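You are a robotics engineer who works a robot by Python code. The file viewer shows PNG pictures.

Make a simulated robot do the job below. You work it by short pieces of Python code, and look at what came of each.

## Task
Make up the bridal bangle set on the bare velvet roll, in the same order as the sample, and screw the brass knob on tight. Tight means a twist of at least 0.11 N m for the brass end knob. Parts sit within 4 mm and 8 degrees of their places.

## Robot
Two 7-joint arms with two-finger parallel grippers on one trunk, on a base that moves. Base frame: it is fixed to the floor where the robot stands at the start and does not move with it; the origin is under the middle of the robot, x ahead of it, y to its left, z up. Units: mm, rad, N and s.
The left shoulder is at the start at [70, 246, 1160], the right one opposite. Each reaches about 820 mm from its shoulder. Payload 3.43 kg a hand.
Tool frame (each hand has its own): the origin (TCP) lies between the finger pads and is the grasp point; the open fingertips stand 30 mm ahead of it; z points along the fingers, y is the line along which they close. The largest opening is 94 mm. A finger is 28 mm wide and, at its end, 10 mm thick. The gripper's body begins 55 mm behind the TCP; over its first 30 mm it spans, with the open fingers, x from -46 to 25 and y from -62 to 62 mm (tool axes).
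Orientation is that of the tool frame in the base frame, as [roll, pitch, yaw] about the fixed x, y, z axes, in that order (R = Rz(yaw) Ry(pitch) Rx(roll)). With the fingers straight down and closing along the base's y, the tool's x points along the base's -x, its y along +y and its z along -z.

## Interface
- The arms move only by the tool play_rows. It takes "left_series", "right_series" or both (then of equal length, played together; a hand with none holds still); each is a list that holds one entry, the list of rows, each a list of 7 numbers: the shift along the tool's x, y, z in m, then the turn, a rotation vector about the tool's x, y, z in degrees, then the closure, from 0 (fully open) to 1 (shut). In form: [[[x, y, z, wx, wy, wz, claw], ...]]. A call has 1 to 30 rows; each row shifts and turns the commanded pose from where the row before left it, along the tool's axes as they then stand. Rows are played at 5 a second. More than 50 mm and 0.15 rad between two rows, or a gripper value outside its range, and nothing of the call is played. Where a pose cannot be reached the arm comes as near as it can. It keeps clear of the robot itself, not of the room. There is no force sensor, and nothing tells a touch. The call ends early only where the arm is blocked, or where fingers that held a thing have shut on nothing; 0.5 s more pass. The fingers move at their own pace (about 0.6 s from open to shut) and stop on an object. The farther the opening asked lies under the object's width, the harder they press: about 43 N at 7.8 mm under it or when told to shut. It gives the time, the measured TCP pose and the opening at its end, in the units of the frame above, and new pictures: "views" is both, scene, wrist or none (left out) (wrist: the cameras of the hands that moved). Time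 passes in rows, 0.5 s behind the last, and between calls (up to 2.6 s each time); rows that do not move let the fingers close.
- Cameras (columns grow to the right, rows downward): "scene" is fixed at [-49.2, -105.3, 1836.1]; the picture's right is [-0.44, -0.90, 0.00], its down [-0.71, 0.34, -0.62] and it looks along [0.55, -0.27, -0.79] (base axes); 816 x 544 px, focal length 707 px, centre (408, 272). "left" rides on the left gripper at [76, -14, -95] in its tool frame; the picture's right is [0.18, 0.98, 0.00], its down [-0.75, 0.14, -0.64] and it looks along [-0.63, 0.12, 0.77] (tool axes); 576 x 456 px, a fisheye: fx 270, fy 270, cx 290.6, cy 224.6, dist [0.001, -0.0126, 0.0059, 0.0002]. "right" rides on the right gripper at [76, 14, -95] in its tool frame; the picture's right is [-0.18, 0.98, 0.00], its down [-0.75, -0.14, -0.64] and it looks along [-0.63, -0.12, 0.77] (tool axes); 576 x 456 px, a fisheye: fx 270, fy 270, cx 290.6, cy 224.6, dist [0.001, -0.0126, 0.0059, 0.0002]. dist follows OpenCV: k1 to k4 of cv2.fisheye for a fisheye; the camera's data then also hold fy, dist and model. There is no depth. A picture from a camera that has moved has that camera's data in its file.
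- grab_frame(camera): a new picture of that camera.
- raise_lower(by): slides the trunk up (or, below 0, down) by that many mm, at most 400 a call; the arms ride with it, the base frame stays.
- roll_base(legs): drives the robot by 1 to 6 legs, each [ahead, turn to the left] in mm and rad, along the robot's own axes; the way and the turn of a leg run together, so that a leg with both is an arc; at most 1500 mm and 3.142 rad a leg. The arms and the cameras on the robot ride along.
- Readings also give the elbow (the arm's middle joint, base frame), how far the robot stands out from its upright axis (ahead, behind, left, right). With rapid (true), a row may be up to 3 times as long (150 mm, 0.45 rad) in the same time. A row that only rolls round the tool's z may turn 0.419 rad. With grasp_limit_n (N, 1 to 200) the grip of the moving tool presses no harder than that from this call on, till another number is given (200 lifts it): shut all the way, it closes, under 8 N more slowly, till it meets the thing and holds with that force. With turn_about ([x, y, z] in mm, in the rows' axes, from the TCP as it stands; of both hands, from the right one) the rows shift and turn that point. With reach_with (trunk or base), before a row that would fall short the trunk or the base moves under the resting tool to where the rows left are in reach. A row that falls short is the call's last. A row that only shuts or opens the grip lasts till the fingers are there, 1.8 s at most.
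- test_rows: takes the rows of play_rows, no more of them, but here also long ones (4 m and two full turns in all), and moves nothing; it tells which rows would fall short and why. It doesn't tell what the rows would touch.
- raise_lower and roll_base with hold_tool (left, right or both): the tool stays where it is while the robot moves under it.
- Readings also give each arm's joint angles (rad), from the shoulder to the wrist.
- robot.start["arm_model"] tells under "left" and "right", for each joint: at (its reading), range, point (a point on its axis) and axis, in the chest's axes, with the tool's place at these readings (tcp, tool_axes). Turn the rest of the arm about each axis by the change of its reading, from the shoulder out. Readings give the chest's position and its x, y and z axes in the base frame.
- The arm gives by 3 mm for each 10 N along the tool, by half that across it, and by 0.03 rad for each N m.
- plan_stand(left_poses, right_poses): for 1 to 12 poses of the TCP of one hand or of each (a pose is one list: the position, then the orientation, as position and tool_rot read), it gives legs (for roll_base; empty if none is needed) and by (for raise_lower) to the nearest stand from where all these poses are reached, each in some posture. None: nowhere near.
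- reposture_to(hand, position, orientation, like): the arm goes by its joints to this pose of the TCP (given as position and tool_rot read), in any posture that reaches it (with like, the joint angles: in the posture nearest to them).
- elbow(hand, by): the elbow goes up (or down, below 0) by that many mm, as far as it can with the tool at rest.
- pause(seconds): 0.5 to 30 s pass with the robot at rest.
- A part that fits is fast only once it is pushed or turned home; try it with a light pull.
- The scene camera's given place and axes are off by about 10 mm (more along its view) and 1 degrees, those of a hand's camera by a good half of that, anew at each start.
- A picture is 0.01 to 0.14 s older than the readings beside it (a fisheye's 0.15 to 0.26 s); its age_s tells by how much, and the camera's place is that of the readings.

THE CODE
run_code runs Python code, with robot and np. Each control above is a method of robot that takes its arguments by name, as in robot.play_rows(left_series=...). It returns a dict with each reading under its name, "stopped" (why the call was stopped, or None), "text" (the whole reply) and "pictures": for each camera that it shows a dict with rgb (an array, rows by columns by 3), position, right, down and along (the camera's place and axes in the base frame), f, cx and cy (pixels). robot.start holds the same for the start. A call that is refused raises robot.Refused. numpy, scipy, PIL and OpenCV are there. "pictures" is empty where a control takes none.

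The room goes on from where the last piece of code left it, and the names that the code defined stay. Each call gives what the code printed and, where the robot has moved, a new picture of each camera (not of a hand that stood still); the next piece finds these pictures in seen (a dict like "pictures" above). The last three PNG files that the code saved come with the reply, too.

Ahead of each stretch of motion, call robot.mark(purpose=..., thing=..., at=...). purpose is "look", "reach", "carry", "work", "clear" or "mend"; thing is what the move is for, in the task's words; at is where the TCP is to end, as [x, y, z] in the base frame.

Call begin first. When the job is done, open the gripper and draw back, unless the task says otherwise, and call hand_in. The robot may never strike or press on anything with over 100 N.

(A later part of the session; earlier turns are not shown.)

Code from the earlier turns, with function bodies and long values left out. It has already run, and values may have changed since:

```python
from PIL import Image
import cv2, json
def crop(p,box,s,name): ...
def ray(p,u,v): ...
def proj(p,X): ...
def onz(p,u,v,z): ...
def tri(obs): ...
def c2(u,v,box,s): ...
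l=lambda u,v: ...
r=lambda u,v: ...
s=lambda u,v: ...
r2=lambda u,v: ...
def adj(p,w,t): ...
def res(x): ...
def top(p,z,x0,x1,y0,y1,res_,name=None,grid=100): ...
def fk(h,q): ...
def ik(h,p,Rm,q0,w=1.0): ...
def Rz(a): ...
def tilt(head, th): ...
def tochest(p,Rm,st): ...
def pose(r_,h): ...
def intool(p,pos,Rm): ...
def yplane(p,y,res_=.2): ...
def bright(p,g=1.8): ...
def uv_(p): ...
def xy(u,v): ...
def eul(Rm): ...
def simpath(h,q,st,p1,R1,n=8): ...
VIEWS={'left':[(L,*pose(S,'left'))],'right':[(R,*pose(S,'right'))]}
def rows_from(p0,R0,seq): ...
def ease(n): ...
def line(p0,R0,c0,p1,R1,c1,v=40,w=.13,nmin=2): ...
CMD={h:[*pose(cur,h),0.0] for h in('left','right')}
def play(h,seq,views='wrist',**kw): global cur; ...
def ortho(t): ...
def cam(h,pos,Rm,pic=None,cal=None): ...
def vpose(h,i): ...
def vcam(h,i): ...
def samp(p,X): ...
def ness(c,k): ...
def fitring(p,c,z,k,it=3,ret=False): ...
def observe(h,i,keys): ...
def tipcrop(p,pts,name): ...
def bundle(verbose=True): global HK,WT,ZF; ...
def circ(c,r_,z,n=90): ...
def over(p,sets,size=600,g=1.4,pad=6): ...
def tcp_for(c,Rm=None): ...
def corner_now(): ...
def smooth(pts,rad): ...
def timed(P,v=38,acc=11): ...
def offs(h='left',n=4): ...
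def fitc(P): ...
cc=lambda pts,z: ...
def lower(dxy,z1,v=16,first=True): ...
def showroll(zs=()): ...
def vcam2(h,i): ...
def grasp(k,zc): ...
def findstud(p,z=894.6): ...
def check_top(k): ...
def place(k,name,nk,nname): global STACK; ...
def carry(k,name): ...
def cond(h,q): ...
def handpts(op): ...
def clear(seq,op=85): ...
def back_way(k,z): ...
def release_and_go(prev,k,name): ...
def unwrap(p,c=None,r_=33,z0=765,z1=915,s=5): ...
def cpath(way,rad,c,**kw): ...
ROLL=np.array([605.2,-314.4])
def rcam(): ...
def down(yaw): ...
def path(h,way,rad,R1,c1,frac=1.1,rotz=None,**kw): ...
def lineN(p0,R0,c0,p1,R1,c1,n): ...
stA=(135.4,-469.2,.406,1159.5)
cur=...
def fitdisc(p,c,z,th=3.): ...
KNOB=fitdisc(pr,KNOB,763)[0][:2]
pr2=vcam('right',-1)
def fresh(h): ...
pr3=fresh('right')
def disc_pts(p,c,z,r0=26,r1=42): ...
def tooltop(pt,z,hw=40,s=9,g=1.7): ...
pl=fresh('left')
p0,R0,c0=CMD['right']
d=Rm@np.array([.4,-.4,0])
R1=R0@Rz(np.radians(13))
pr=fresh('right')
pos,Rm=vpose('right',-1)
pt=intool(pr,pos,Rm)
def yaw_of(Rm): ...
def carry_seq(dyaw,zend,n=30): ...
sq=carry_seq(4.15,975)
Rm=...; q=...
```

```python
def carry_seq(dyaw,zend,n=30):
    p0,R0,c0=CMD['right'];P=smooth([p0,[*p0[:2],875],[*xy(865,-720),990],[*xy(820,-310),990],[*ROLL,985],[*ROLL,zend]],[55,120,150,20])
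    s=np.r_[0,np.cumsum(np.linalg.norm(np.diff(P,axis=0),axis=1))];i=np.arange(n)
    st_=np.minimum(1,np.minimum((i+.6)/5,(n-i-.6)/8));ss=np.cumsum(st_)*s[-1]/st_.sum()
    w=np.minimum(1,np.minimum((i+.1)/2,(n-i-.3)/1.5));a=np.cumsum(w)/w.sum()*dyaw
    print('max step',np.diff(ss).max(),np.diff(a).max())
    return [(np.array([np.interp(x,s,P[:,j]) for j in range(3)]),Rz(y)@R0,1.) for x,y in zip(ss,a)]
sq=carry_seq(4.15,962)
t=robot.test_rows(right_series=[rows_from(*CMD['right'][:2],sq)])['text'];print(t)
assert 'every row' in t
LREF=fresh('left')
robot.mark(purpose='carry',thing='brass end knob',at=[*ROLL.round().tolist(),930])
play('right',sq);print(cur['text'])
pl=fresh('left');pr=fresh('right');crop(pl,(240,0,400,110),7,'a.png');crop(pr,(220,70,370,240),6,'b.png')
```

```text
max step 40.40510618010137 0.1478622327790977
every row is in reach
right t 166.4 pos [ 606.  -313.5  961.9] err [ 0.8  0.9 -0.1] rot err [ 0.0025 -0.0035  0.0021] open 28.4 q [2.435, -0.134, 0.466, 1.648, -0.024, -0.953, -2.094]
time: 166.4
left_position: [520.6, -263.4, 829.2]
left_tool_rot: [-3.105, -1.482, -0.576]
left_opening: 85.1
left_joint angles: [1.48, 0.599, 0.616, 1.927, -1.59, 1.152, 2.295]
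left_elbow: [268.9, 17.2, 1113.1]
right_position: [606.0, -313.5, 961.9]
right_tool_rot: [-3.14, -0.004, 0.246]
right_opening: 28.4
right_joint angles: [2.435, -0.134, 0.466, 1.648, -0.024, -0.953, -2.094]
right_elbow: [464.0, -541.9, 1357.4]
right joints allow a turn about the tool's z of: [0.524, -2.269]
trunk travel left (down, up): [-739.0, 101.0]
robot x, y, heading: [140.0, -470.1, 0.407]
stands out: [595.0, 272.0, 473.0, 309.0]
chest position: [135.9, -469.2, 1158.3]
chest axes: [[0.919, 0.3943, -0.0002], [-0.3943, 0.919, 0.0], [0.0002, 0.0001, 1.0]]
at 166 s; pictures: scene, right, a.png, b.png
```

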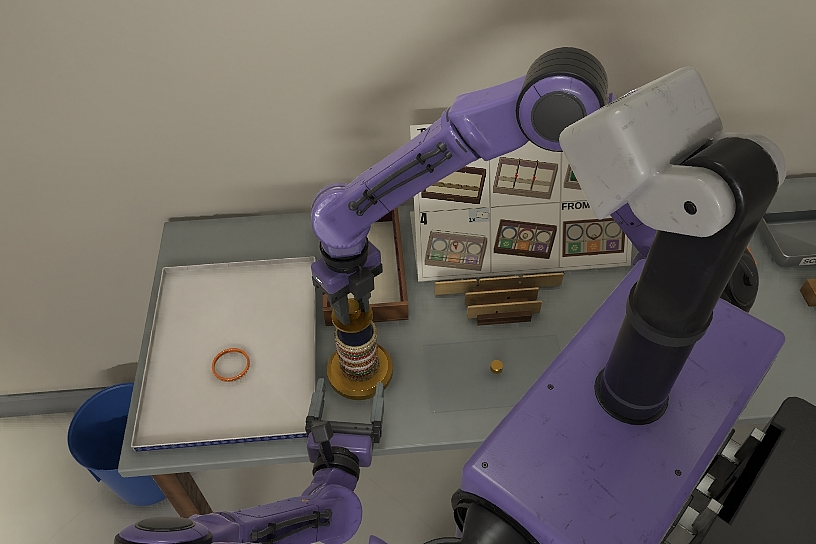

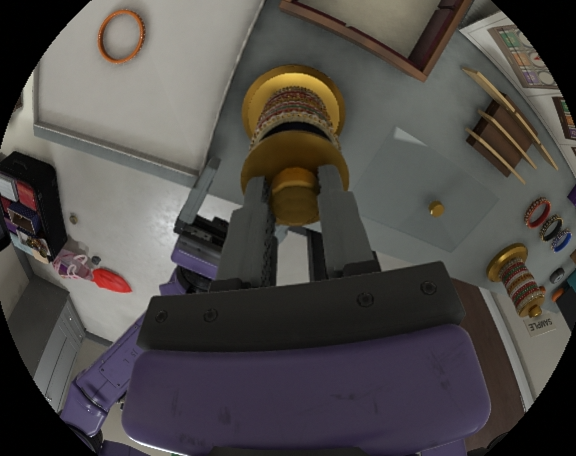

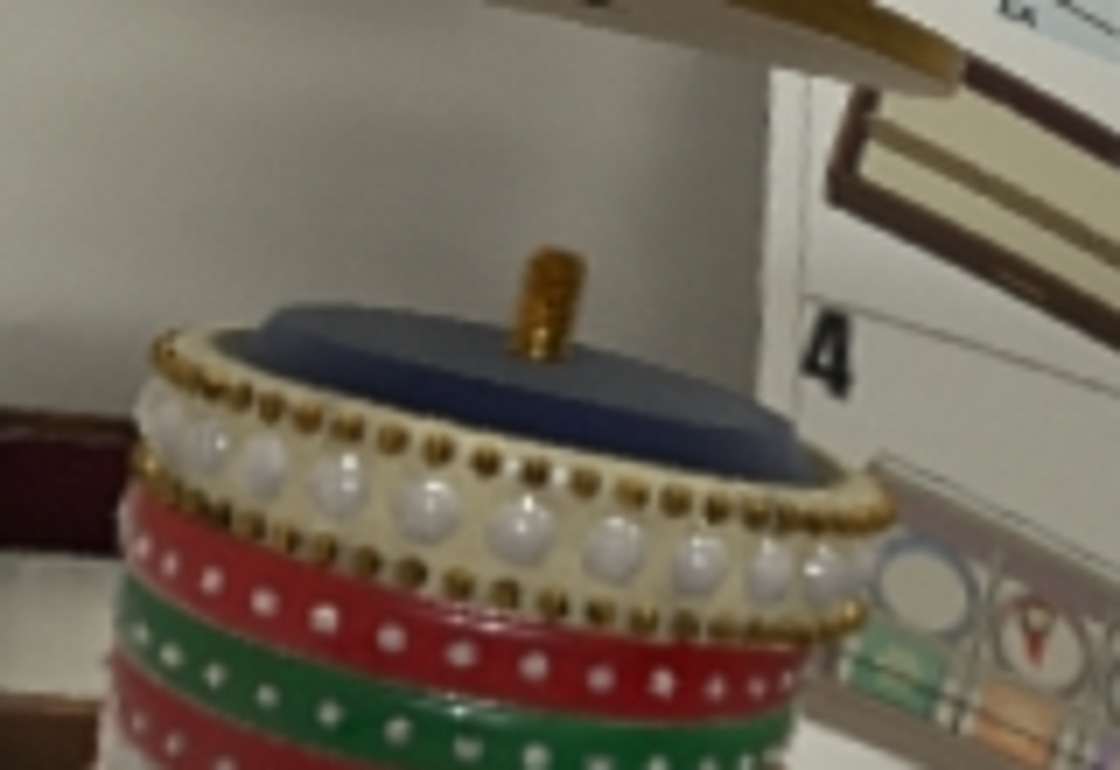

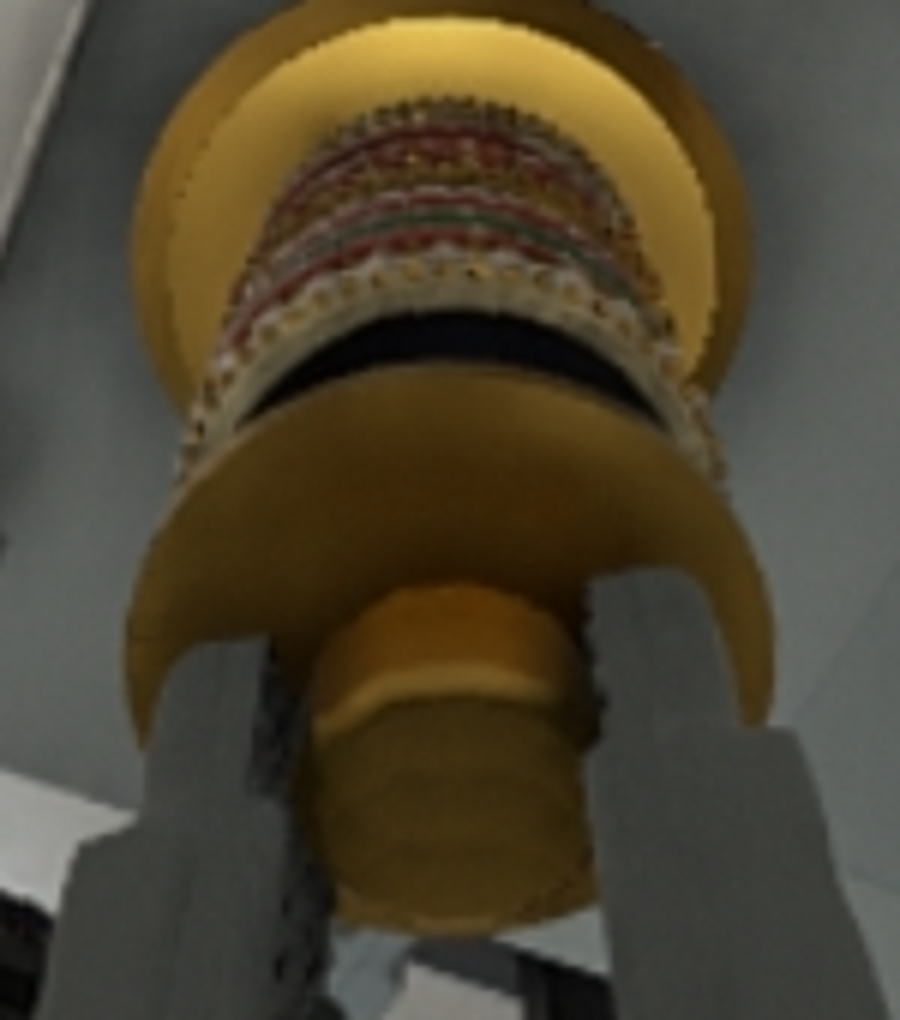

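```python
def sideview(p,c=None,z0=865,z1=935,hw=45,s=12,g=1.5,grid=True):
    c=ROLL if c is None else c
    d=c-p['position'][:2];d/=np.linalg.norm(d);rt=np.array([d[1],-d[0]])
    T,Z=np.meshgrid(np.arange(-hw,hw,1/s),np.arange(z1,z0,-1/s));X=np.stack([c[0]+rt[0]*T,c[1]+rt[1]*T,Z],-1)
    uv=proj(p,X.reshape(-1,3)).astype(np.float32);im=cv2.remap(p['rgb'],uv[:,0].reshape(T.shape),uv[:,1].reshape(T.shape),cv2.INTER_CUBIC)
    im=np.clip(im*g,0,255).astype(np.uint8).copy()
    if grid:
        for z in range(int(np.ceil(z0/5)*5),z1,5):
            cv2.putText(im,str(z),(0,int((z1-z)*s)+4),0,.4,(255,255,0),1)
            for t in(-32.5,0,32.5): cv2.drawMarker(im,(int((t+hw)*s),int((z1-z)*s)),(0,255,255),0,5)
    return im
print(pl['position'],np.linalg.norm(pl['position'][:2]-ROLL))
Image.fromarray(sideview(pl)).save('a.png')
Image.fromarray(over(pr,[circ(ROLL,49,776),circ(ROLL,58,767),circ(ROLL,24,883.8),circ(ROLL,27.4,876)],900,2.2)).save('b.png')
for pre in(0,-40):
    rows=[[0,0,.024,0,0,pre,1]]+[[0,0,0,0,0,20,1]]*19
    print(pre,robot.test_rows(right_series=[rows])['text'])
```

```text
[ 459.5640266  -207.19225473  906.19368339] 180.84064088077722
0 right hand would fall short: row 17, 18, 19, 20 (row 17: the arm would meet the robot's body; short by 0.0 mm and 0.297 rad; another posture of the arm reaches the last pose; with reach_with the robot looks for a place from which the rows are in reach)
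-40 right hand would fall short: row 19, 20 (row 19: the arm would meet the robot's body; short by 0.0 mm and 0.297 rad; another posture of the arm reaches the last pose; with reach_with the robot looks for a place from which the rows are in reach)
at 166 s; pictures: scene, a.png, b.png
```

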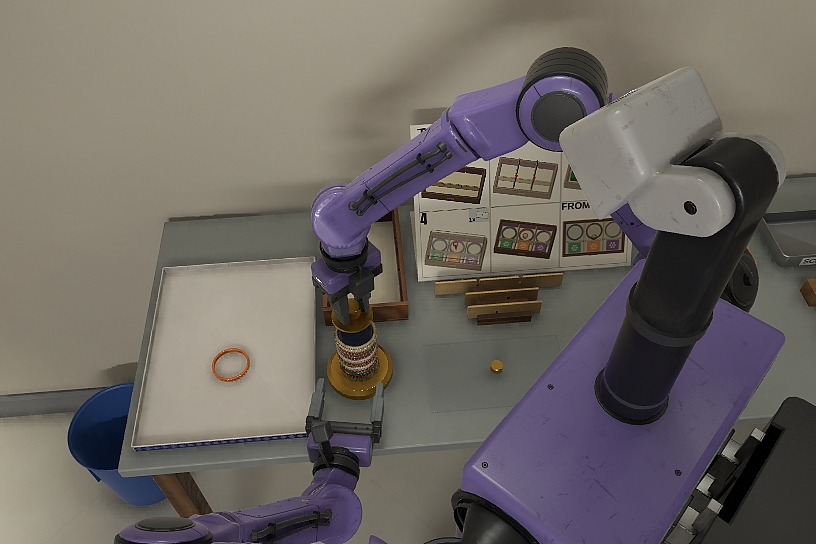

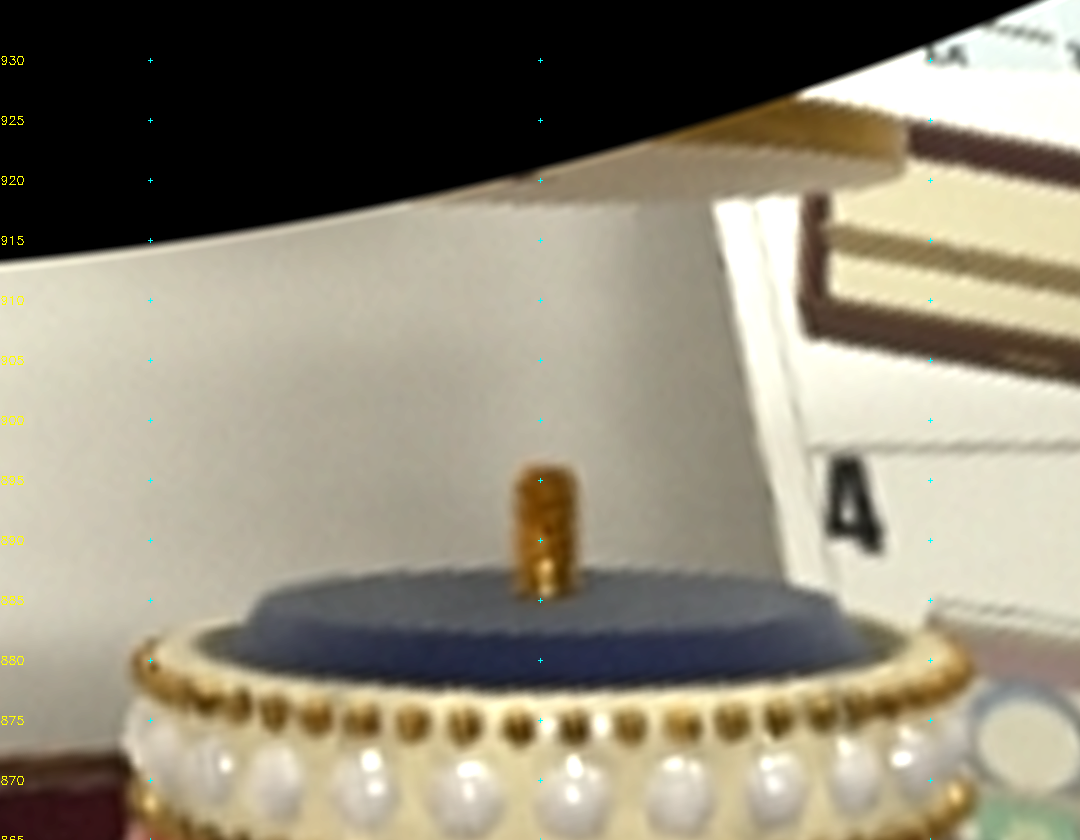

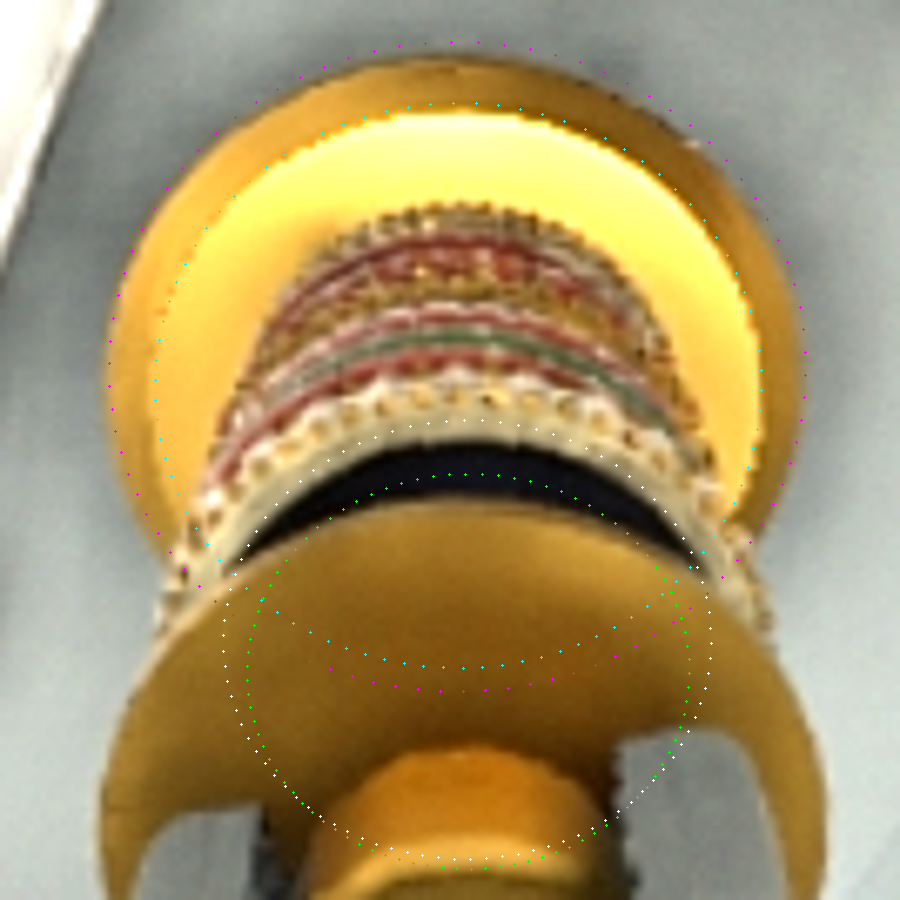

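```python
p0,R0,c0=CMD['right']
play('right',line(p0,R0,1,p0+[-2.2,-1.65,-21.5],R0@Rz(np.radians(-40)),1,w=.14))
pl=fresh('left');pr=fresh('right')
Image.fromarray(sideview(pl)).save('a.png')
Image.fromarray(over(pr,[circ(ROLL,49,776),circ(ROLL,58,767),circ(ROLL,35,880)],900,2.2)).save('b.png')
print(vpose('right',-1))
```

```text
right t 168.7 pos [ 605.3 -316.   939.5] err [ 2.3  0.  -1. ] rot err [ 0.0001  0.0019 -0.0051] open 28.4 q [2.327, -0.028, 0.56, 1.653, -0.274, -0.958, -2.616]
(array([ 604.88798182, -315.64099543,  939.72152287]), array([[ 5.92615718e-01,  8.05484517e-01, -1.14166926e-03],
       [ 8.05485250e-01, -5.92615685e-01,  4.02826490e-04],
       [-3.52100608e-04, -1.15831906e-03, -9.99999267e-01]]))
at 169 s; pictures: scene, right, a.png, b.png
```

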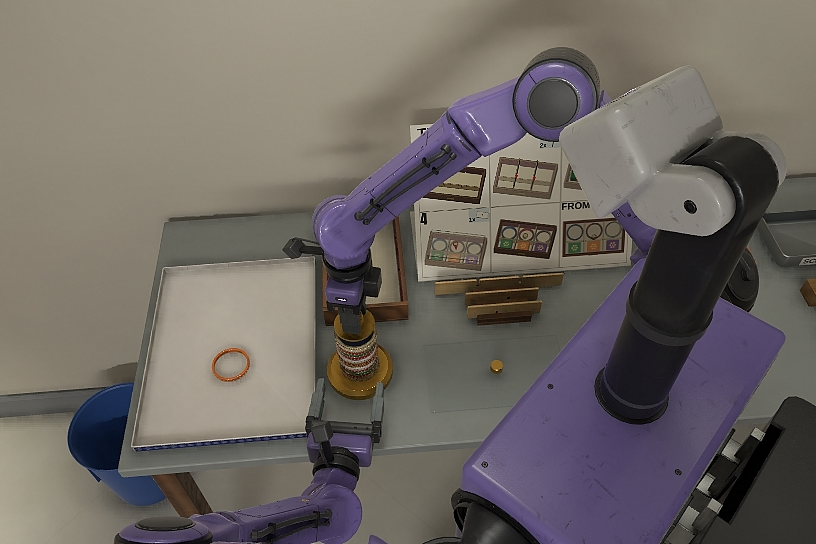

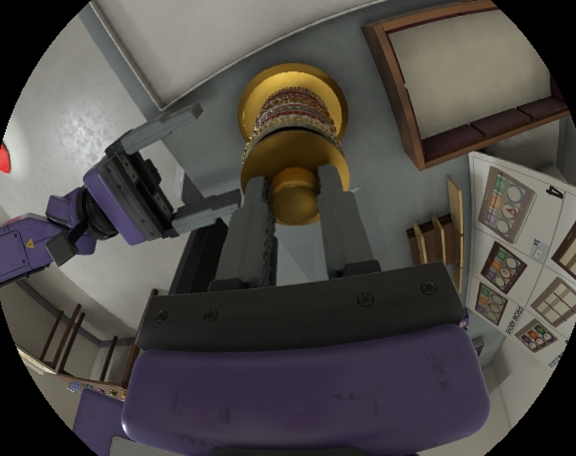

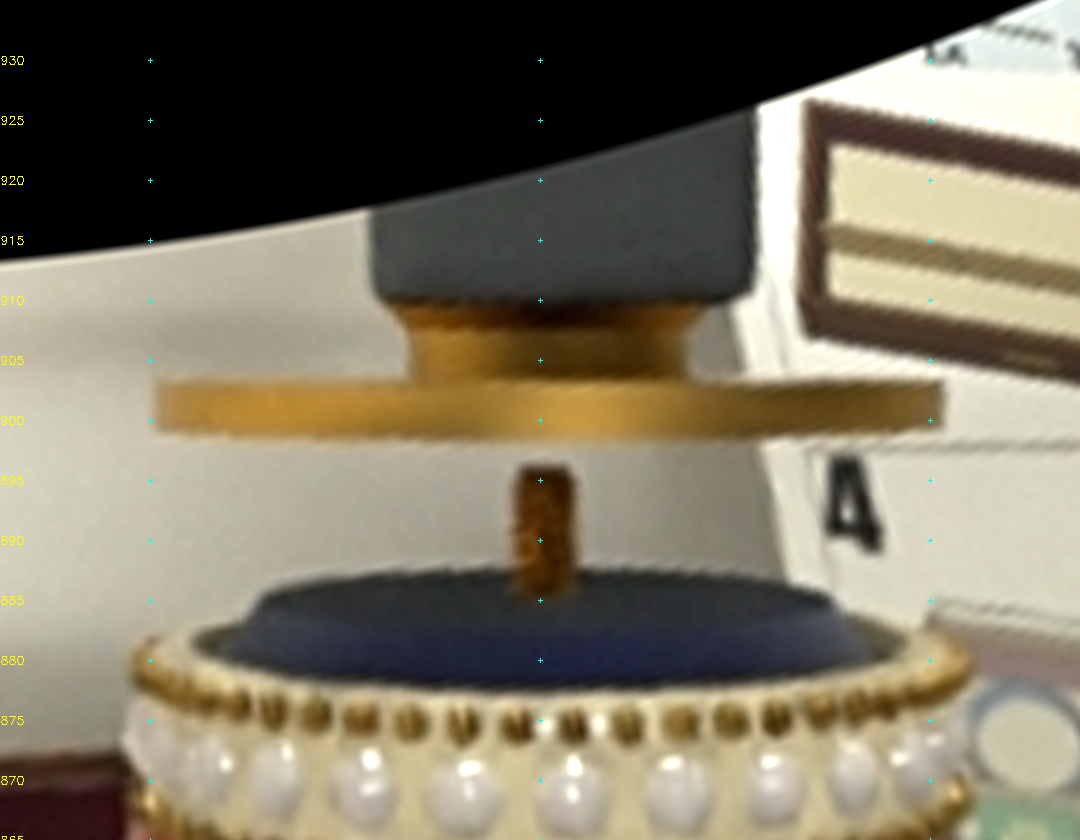

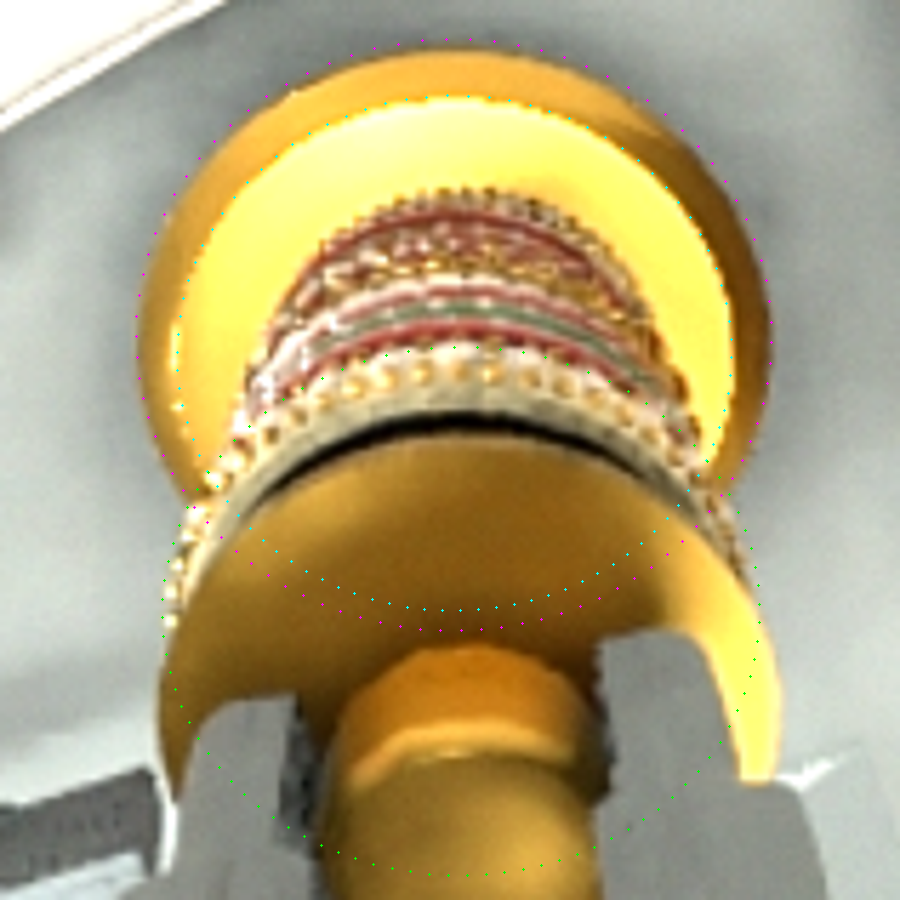

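```python
DV=np.array([.805,-.593,0]);RT=np.array([-.593,-.805,0])
def knob_side(name='a.png'):
    pl=fresh('left');q=dict(LREF);q['rgb']=pl['rgb']
    im=sideview(q,z0=850,z1=920);Image.fromarray(im).save(name);return q
LREF=pl
p0,R0,c0=CMD['right'];d=-.7*DV-.3*RT
play('right',[(p0+d+[0,0,-z],R0,1.) for z in(1,2.5,4,5.5)])
s0=knob_side();print(vpose('right',-1)[0])
```

```text
right t 169.9 pos [ 604.5 -315.2  934.5] err [ 1.9  0.2 -0.5] rot err [-0.0012  0.0001 -0.0051] open 28.4 q [2.314, -0.033, 0.557, 1.648, -0.283, -0.948, -2.618]
[ 604.51790237 -315.03253559  934.64904806]
at 170 s; pictures: scene, right, a.png
```

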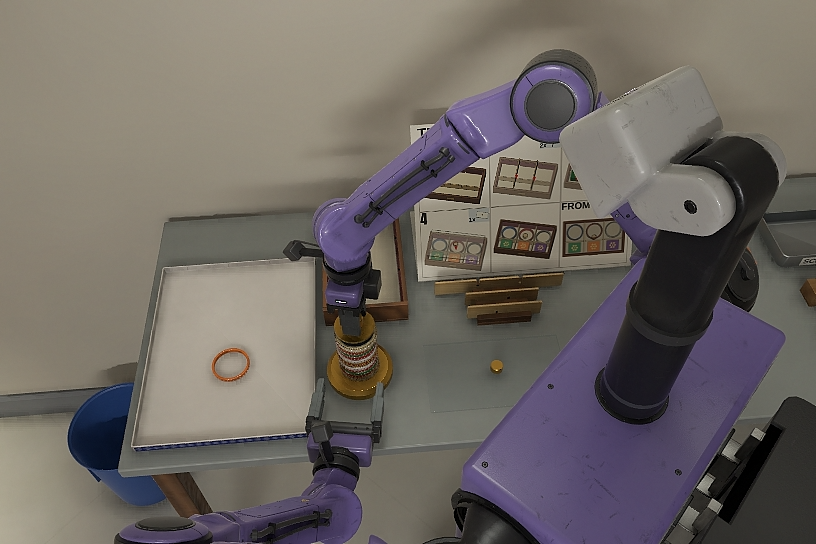

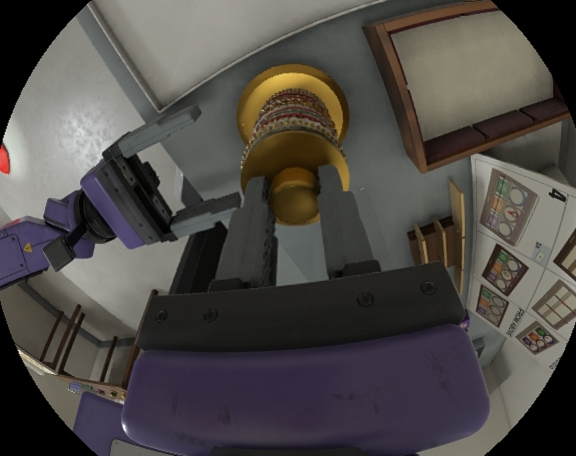

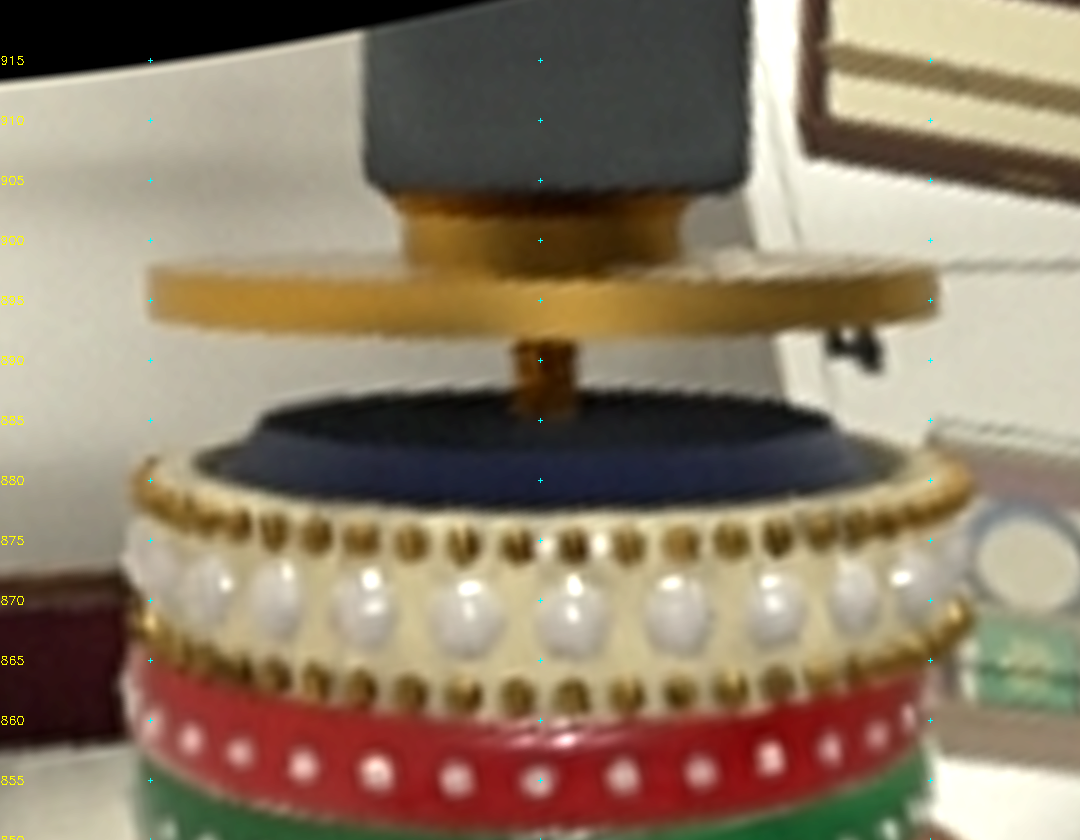

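```python
def knob_z(q):
    zs=np.arange(880,905,.05);out=[]
    for a in(-.7,-.55,.55,.7):
        xy_=ROLL-32.5*(np.cos(a)*DV[:2])+32.5*np.sin(a)*RT[:2]+.4*RT[:2]
        c=samp(q,np.c_[np.full(len(zs),xy_[0]),np.full(len(zs),xy_[1]),zs]);w=c[:,0]-c[:,2]
        j=w.argmax();k=j
        while k>0 and w[k]>w[j]/2: k-=1
        out.append(zs[k])
    return np.round(out,2)
print(knob_z(LREF),knob_z(s0))
p0,R0,c0=CMD['right']
play('right',[(p0+[0,0,-z],R0,1.) for z in(1,2,3)])
s1=knob_side();print(knob_z(s1),vpose('right',-1)[0])
```

```text
[899.45 899.55 899.6  899.35] [894.1  894.1  894.35 894.25]
right t 170.9 pos [ 602.9 -313.9  932.4] err [0.3 1.5 0.4] rot err [ 0.0001  0.0019 -0.0051] open 28.4 q [2.309, -0.037, 0.555, 1.649, -0.286, -0.939, -2.618]
[891.15 891.2  891.   891.15] [ 603.66936819 -314.04628937  932.18553744]
at 171 s; pictures: scene, right, a.png
```

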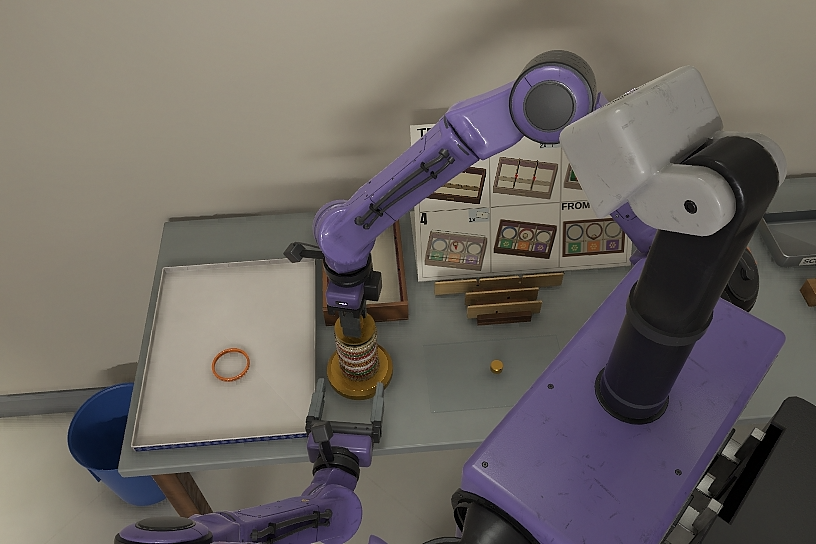

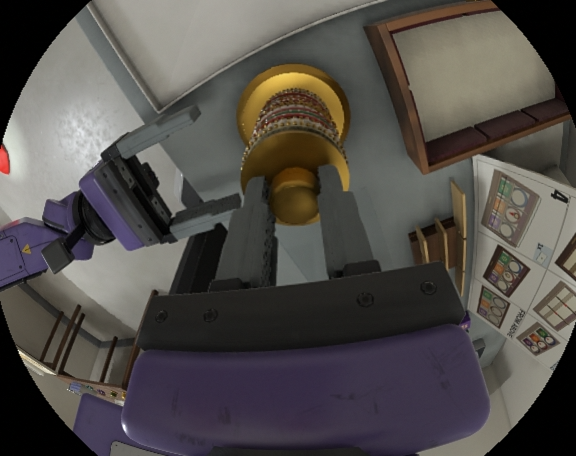

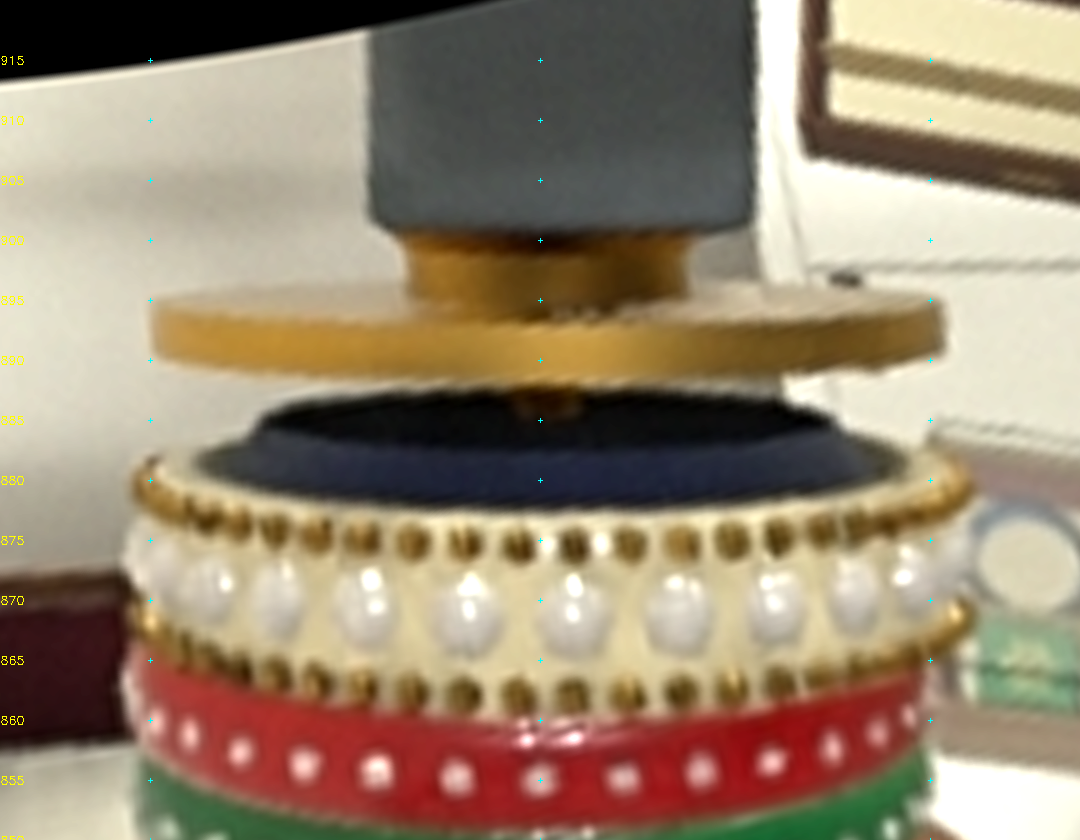

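```python
p0,R0,c0=CMD['right']
play('right',[(p0+[0,0,-z],R0,1.) for z in(1,2)])
s2=knob_side();print(knob_z(s2),vpose('right',-1)[0])
```

```text
right t 171.5 pos [ 603.7 -316.   930.4] err [ 1.1 -0.6  0.4] rot err [-0.0012  0.0001 -0.0051] open 28.5 q [2.306, -0.04, 0.553, 1.648, -0.288, -0.935, -2.618]
[890.45 890.4  890.5  890.3 ] [ 604.18579169 -315.43484708  930.01757962]
at 171 s; pictures: scene, a.png
```

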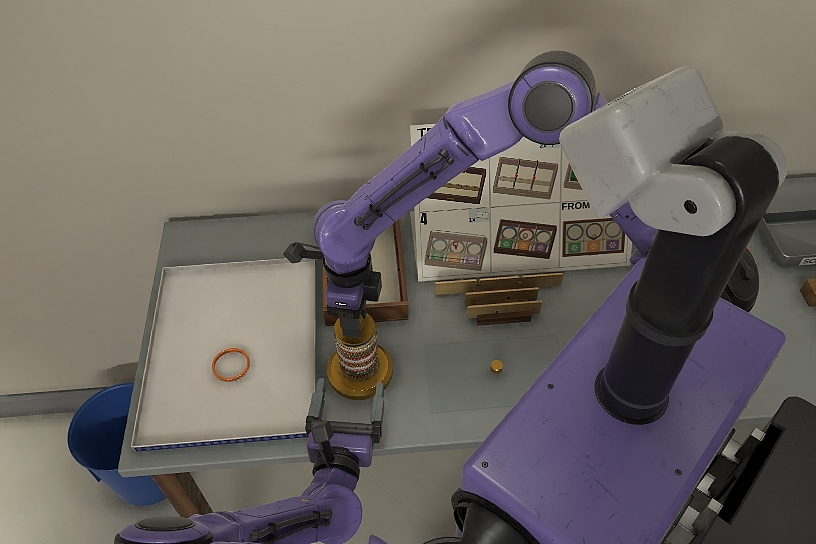

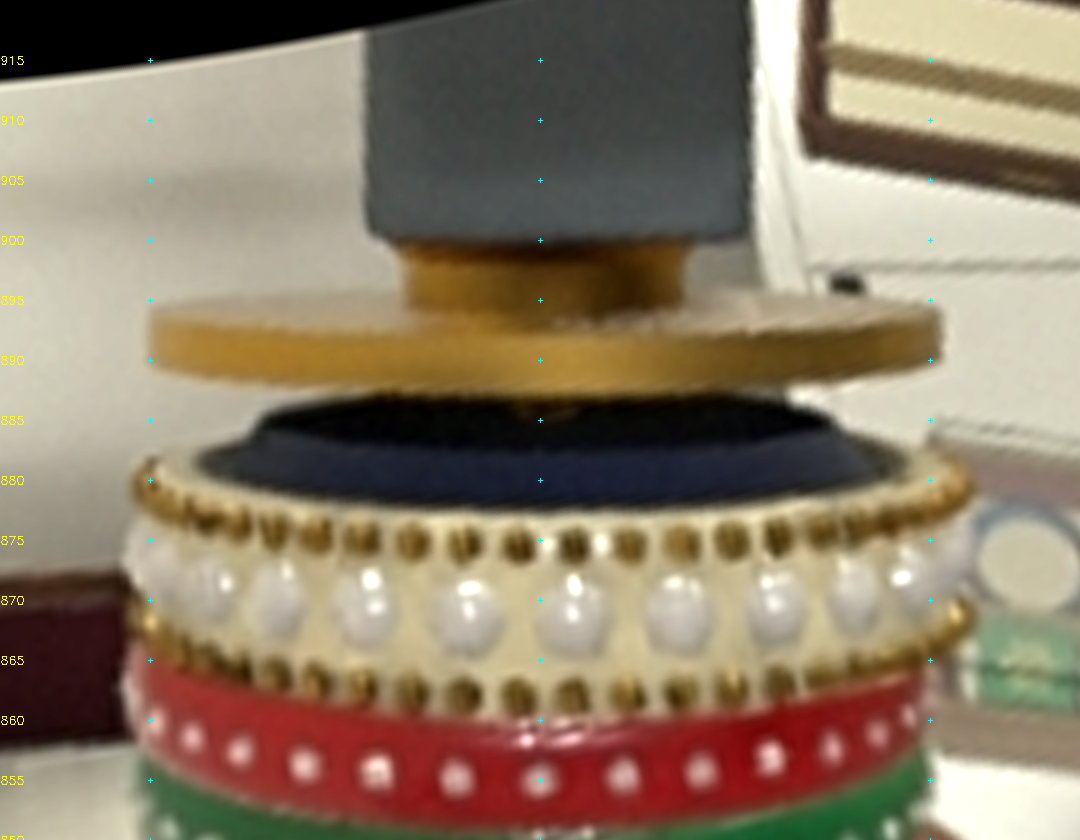

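```python
KOFF=np.array([.9,0,0])
def turn_seq(deg,dz,c=1.,step=18,start=None,koff=None):
    p0,R0,_=CMD['right'] if start is None else start;ko=KOFF if koff is None else koff;ax=p0+R0@ko
    n=max(2,int(np.ceil(abs(deg)/step))+1);w=np.ones(n);w[0]=w[-1]=.5;s=np.cumsum(w)/w.sum()
    out=[]
    for a in s:
        Rm=R0@Rz(np.radians(deg*a));out.append((ax-Rm@ko+[0,0,-dz*a],Rm,c))
    return out
def stand_shift(q):
    a=cv2.cvtColor(LREF['rgb'],cv2.COLOR_RGB2GRAY).astype(np.float32);b=cv2.cvtColor(q['rgb'],cv2.COLOR_RGB2GRAY).astype(np.float32);o=[]
    for x0,y0,x1,y1 in[(275,125,325,165),(280,75,340,115),(380,40,480,120)]:
        w=cv2.createHanningWindow((x1-x0,y1-y0),cv2.CV_32F);o.append(np.round(cv2.phaseCorrelate(a[y0:y1,x0:x1].copy(),b[y0:y1,x0:x1].copy(),w)[0],2))
    return o
robot.mark(purpose='work',thing='brass end knob',at=[*ROLL.round().tolist(),926])
play('right',turn_seq(120,.8))
s3=knob_side();print(knob_z(s3),vpose('right',-1)[0],stand_shift(s3))
```

```text
right t 173.4 pos [ 604.2 -313.4  930.8] err [1.4 0.4 1.6] rot err [ 0.0016 -0.0011 -0.0057] open 28.3 q [2.403, -0.236, 0.393, 1.642, 0.082, -0.862, -0.803]
[888.9 888.9 888.9 888.9] [ 604.28622871 -313.98070993  930.43962927] [array([-0.31, -0.23]), array([-0.43, -0.04]), array([-0.05, -0.01])]
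at 173 s; pictures: scene, right, a.png
```

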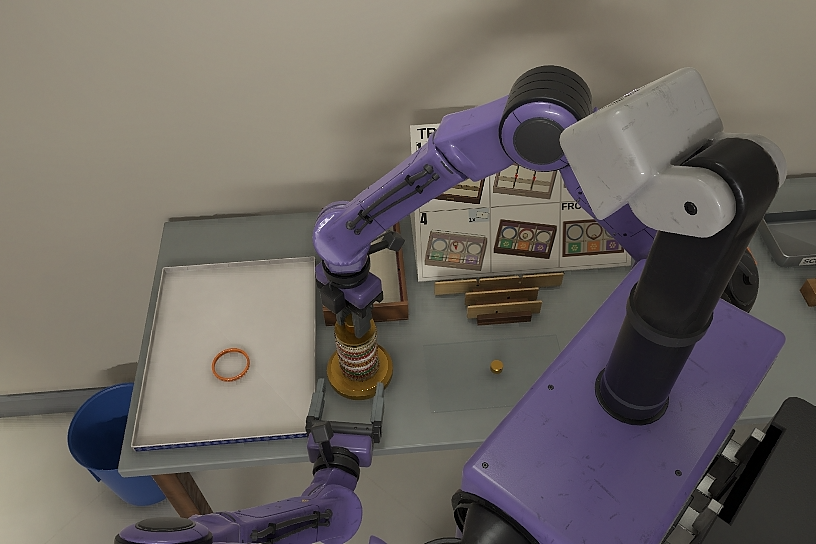

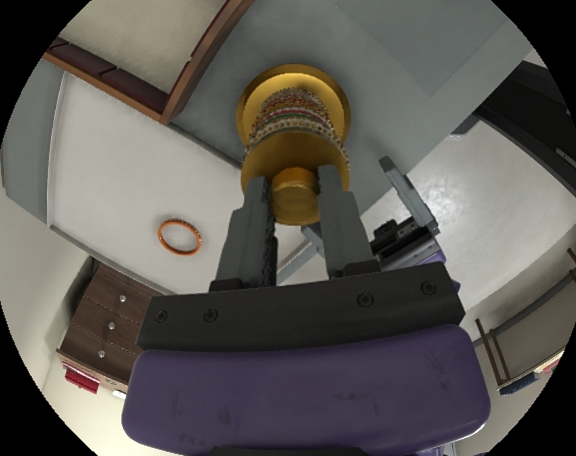

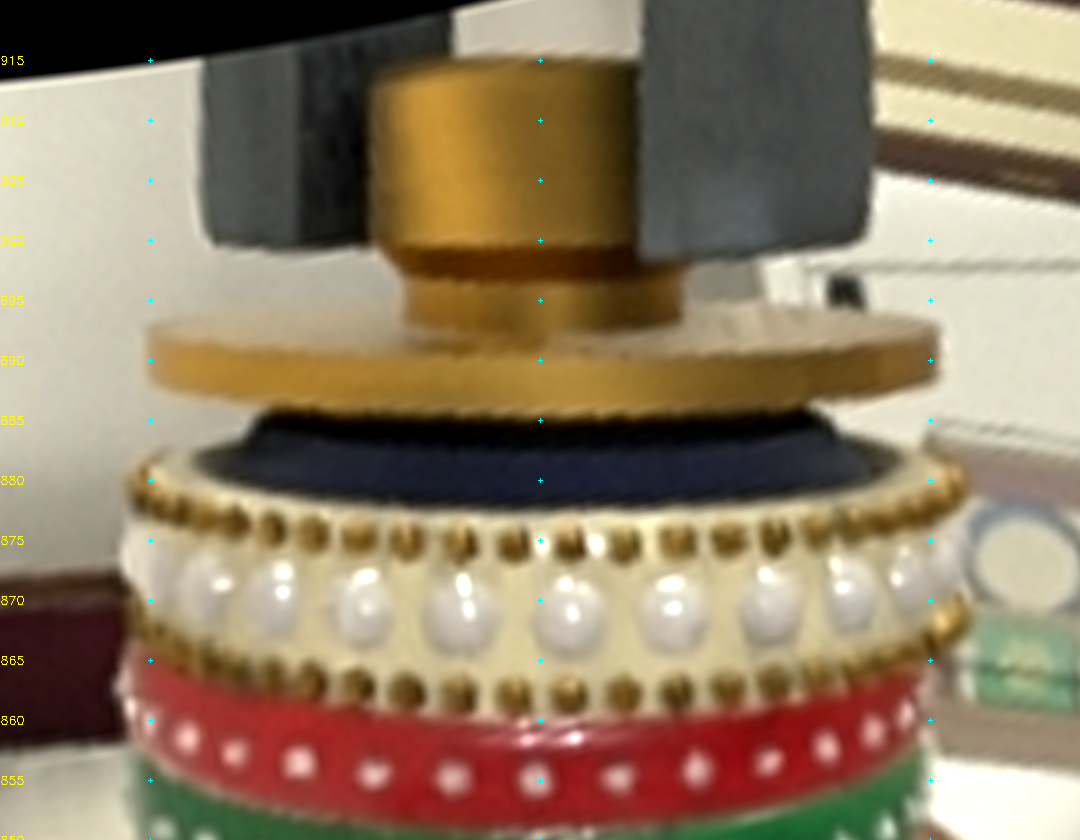

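```python
sq=turn_seq(205,2.0)
t=robot.test_rows(right_series=[rows_from(*CMD['right'][:2],sq)])['text'];print(t)
if 'every row' not in t: sq=turn_seq(185,1.8)
play('right',sq)
s4=knob_side();print(knob_z(s4),vpose('right',-1)[0],stand_shift(s4))
```

```text
every row is in reach
right t 176.6 pos [ 604.1 -316.1  930.3] err [ 1.  -0.5  3.1] rot err [-0.0009  0.0036 -0.006 ] open 28.3 q [2.416, -0.272, 0.358, 1.644, 0.162, -0.855, 2.714]
[887.85 887.75 887.9  887.95] [ 605.01553122 -314.85188368  929.71411836] [array([-0.09,  0.17]), array([-0.68,  0.44]), array([-0.1 ,  0.13])]
at 177 s; pictures: scene, right, a.png
```

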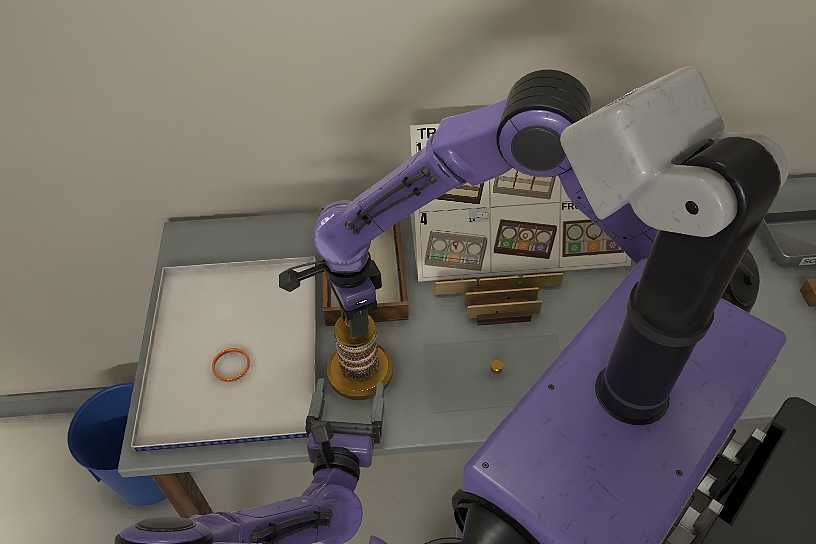

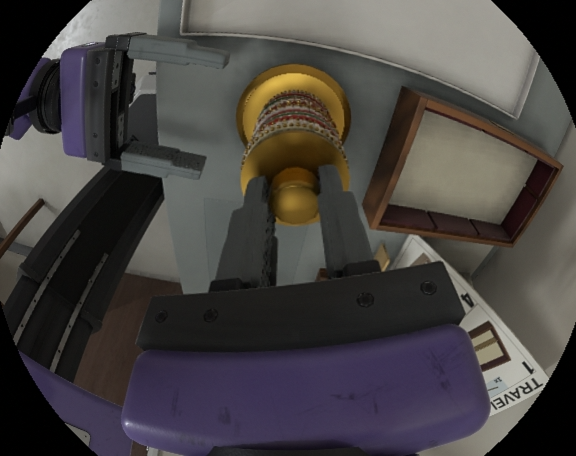

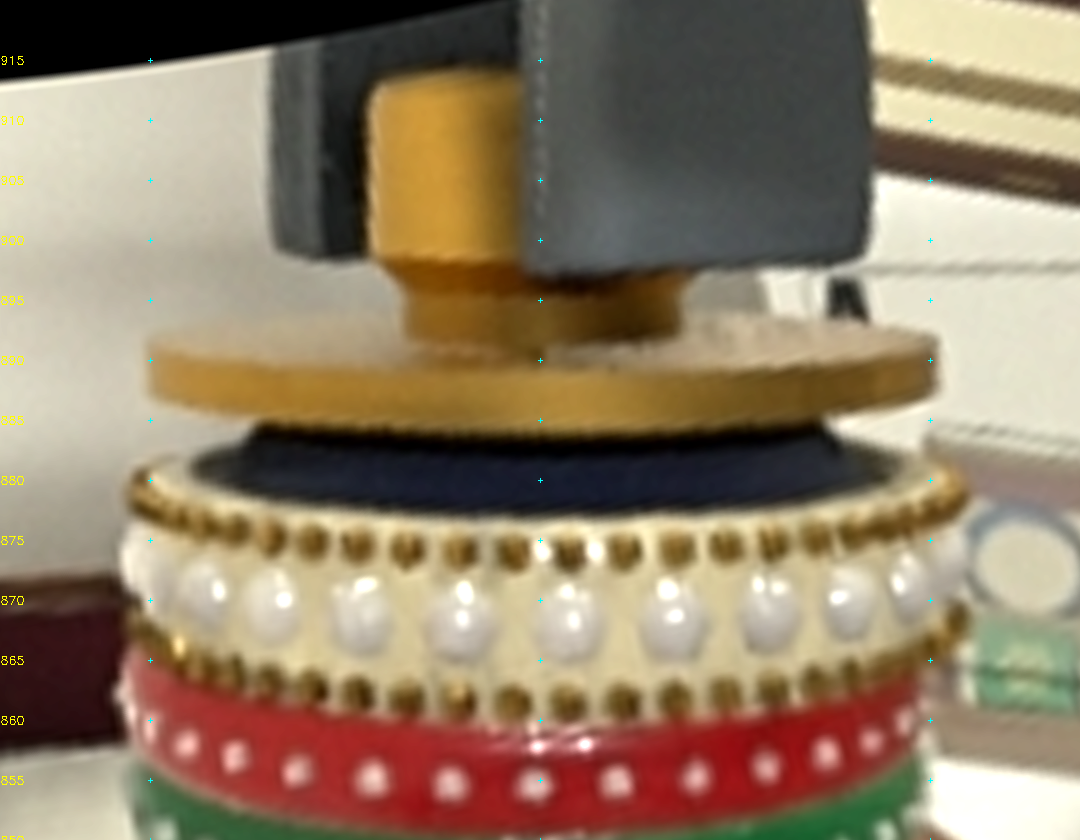

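```python
CO=1-42/94.2
def unwind(deg,dz=0,shift=np.zeros(3)):
    p0,R0,_=CMD['right'];st_=(p0+shift+[0,0,dz],R0,CO)
    sq=[(p0+[0,0,dz],R0,CO),st_]+turn_seq(-deg,0,CO,23.5,st_,np.zeros(3))
    t=robot.test_rows(right_series=[rows_from(p0,R0,sq)])['text'];assert 'every row' in t,t
    play('right',sq)
def knob_off(zb):
    pr=fresh('right');pos,Rm=vpose('right',-1);pt=intool(pr,pos,Rm)
    Image.fromarray(np.hstack([tooltop(pt,pos[2]-(zb+4)),tooltop(pt,pos[2]-(zb+24.5))])).save('b.png');print('tcp',pos.round(1))
unwind(330,1.5,CMD['right'][1]@KOFF);KOFF=np.zeros(3)
s5=knob_side();print(knob_z(s5),stand_shift(s5));knob_off(knob_z(s5).mean())
```

```text
right t 180.6 pos [ 606.2 -314.6  928.4] err [ 3.1  0.1 -0.3] rot err [-0.0029  0.001  -0.0004] open 41.4 q [1.689, 0.415, 1.319, 1.637, -0.983, -1.63, -2.08]
[888.2  888.15 888.1  888.3 ] [array([-0.06,  0.2 ]), array([-0.26,  0.29]), array([-0.01, -0.03])]
tcp [ 606.2 -314.5  928.4]
at 181 s; pictures: scene, right, a.png, b.png
```

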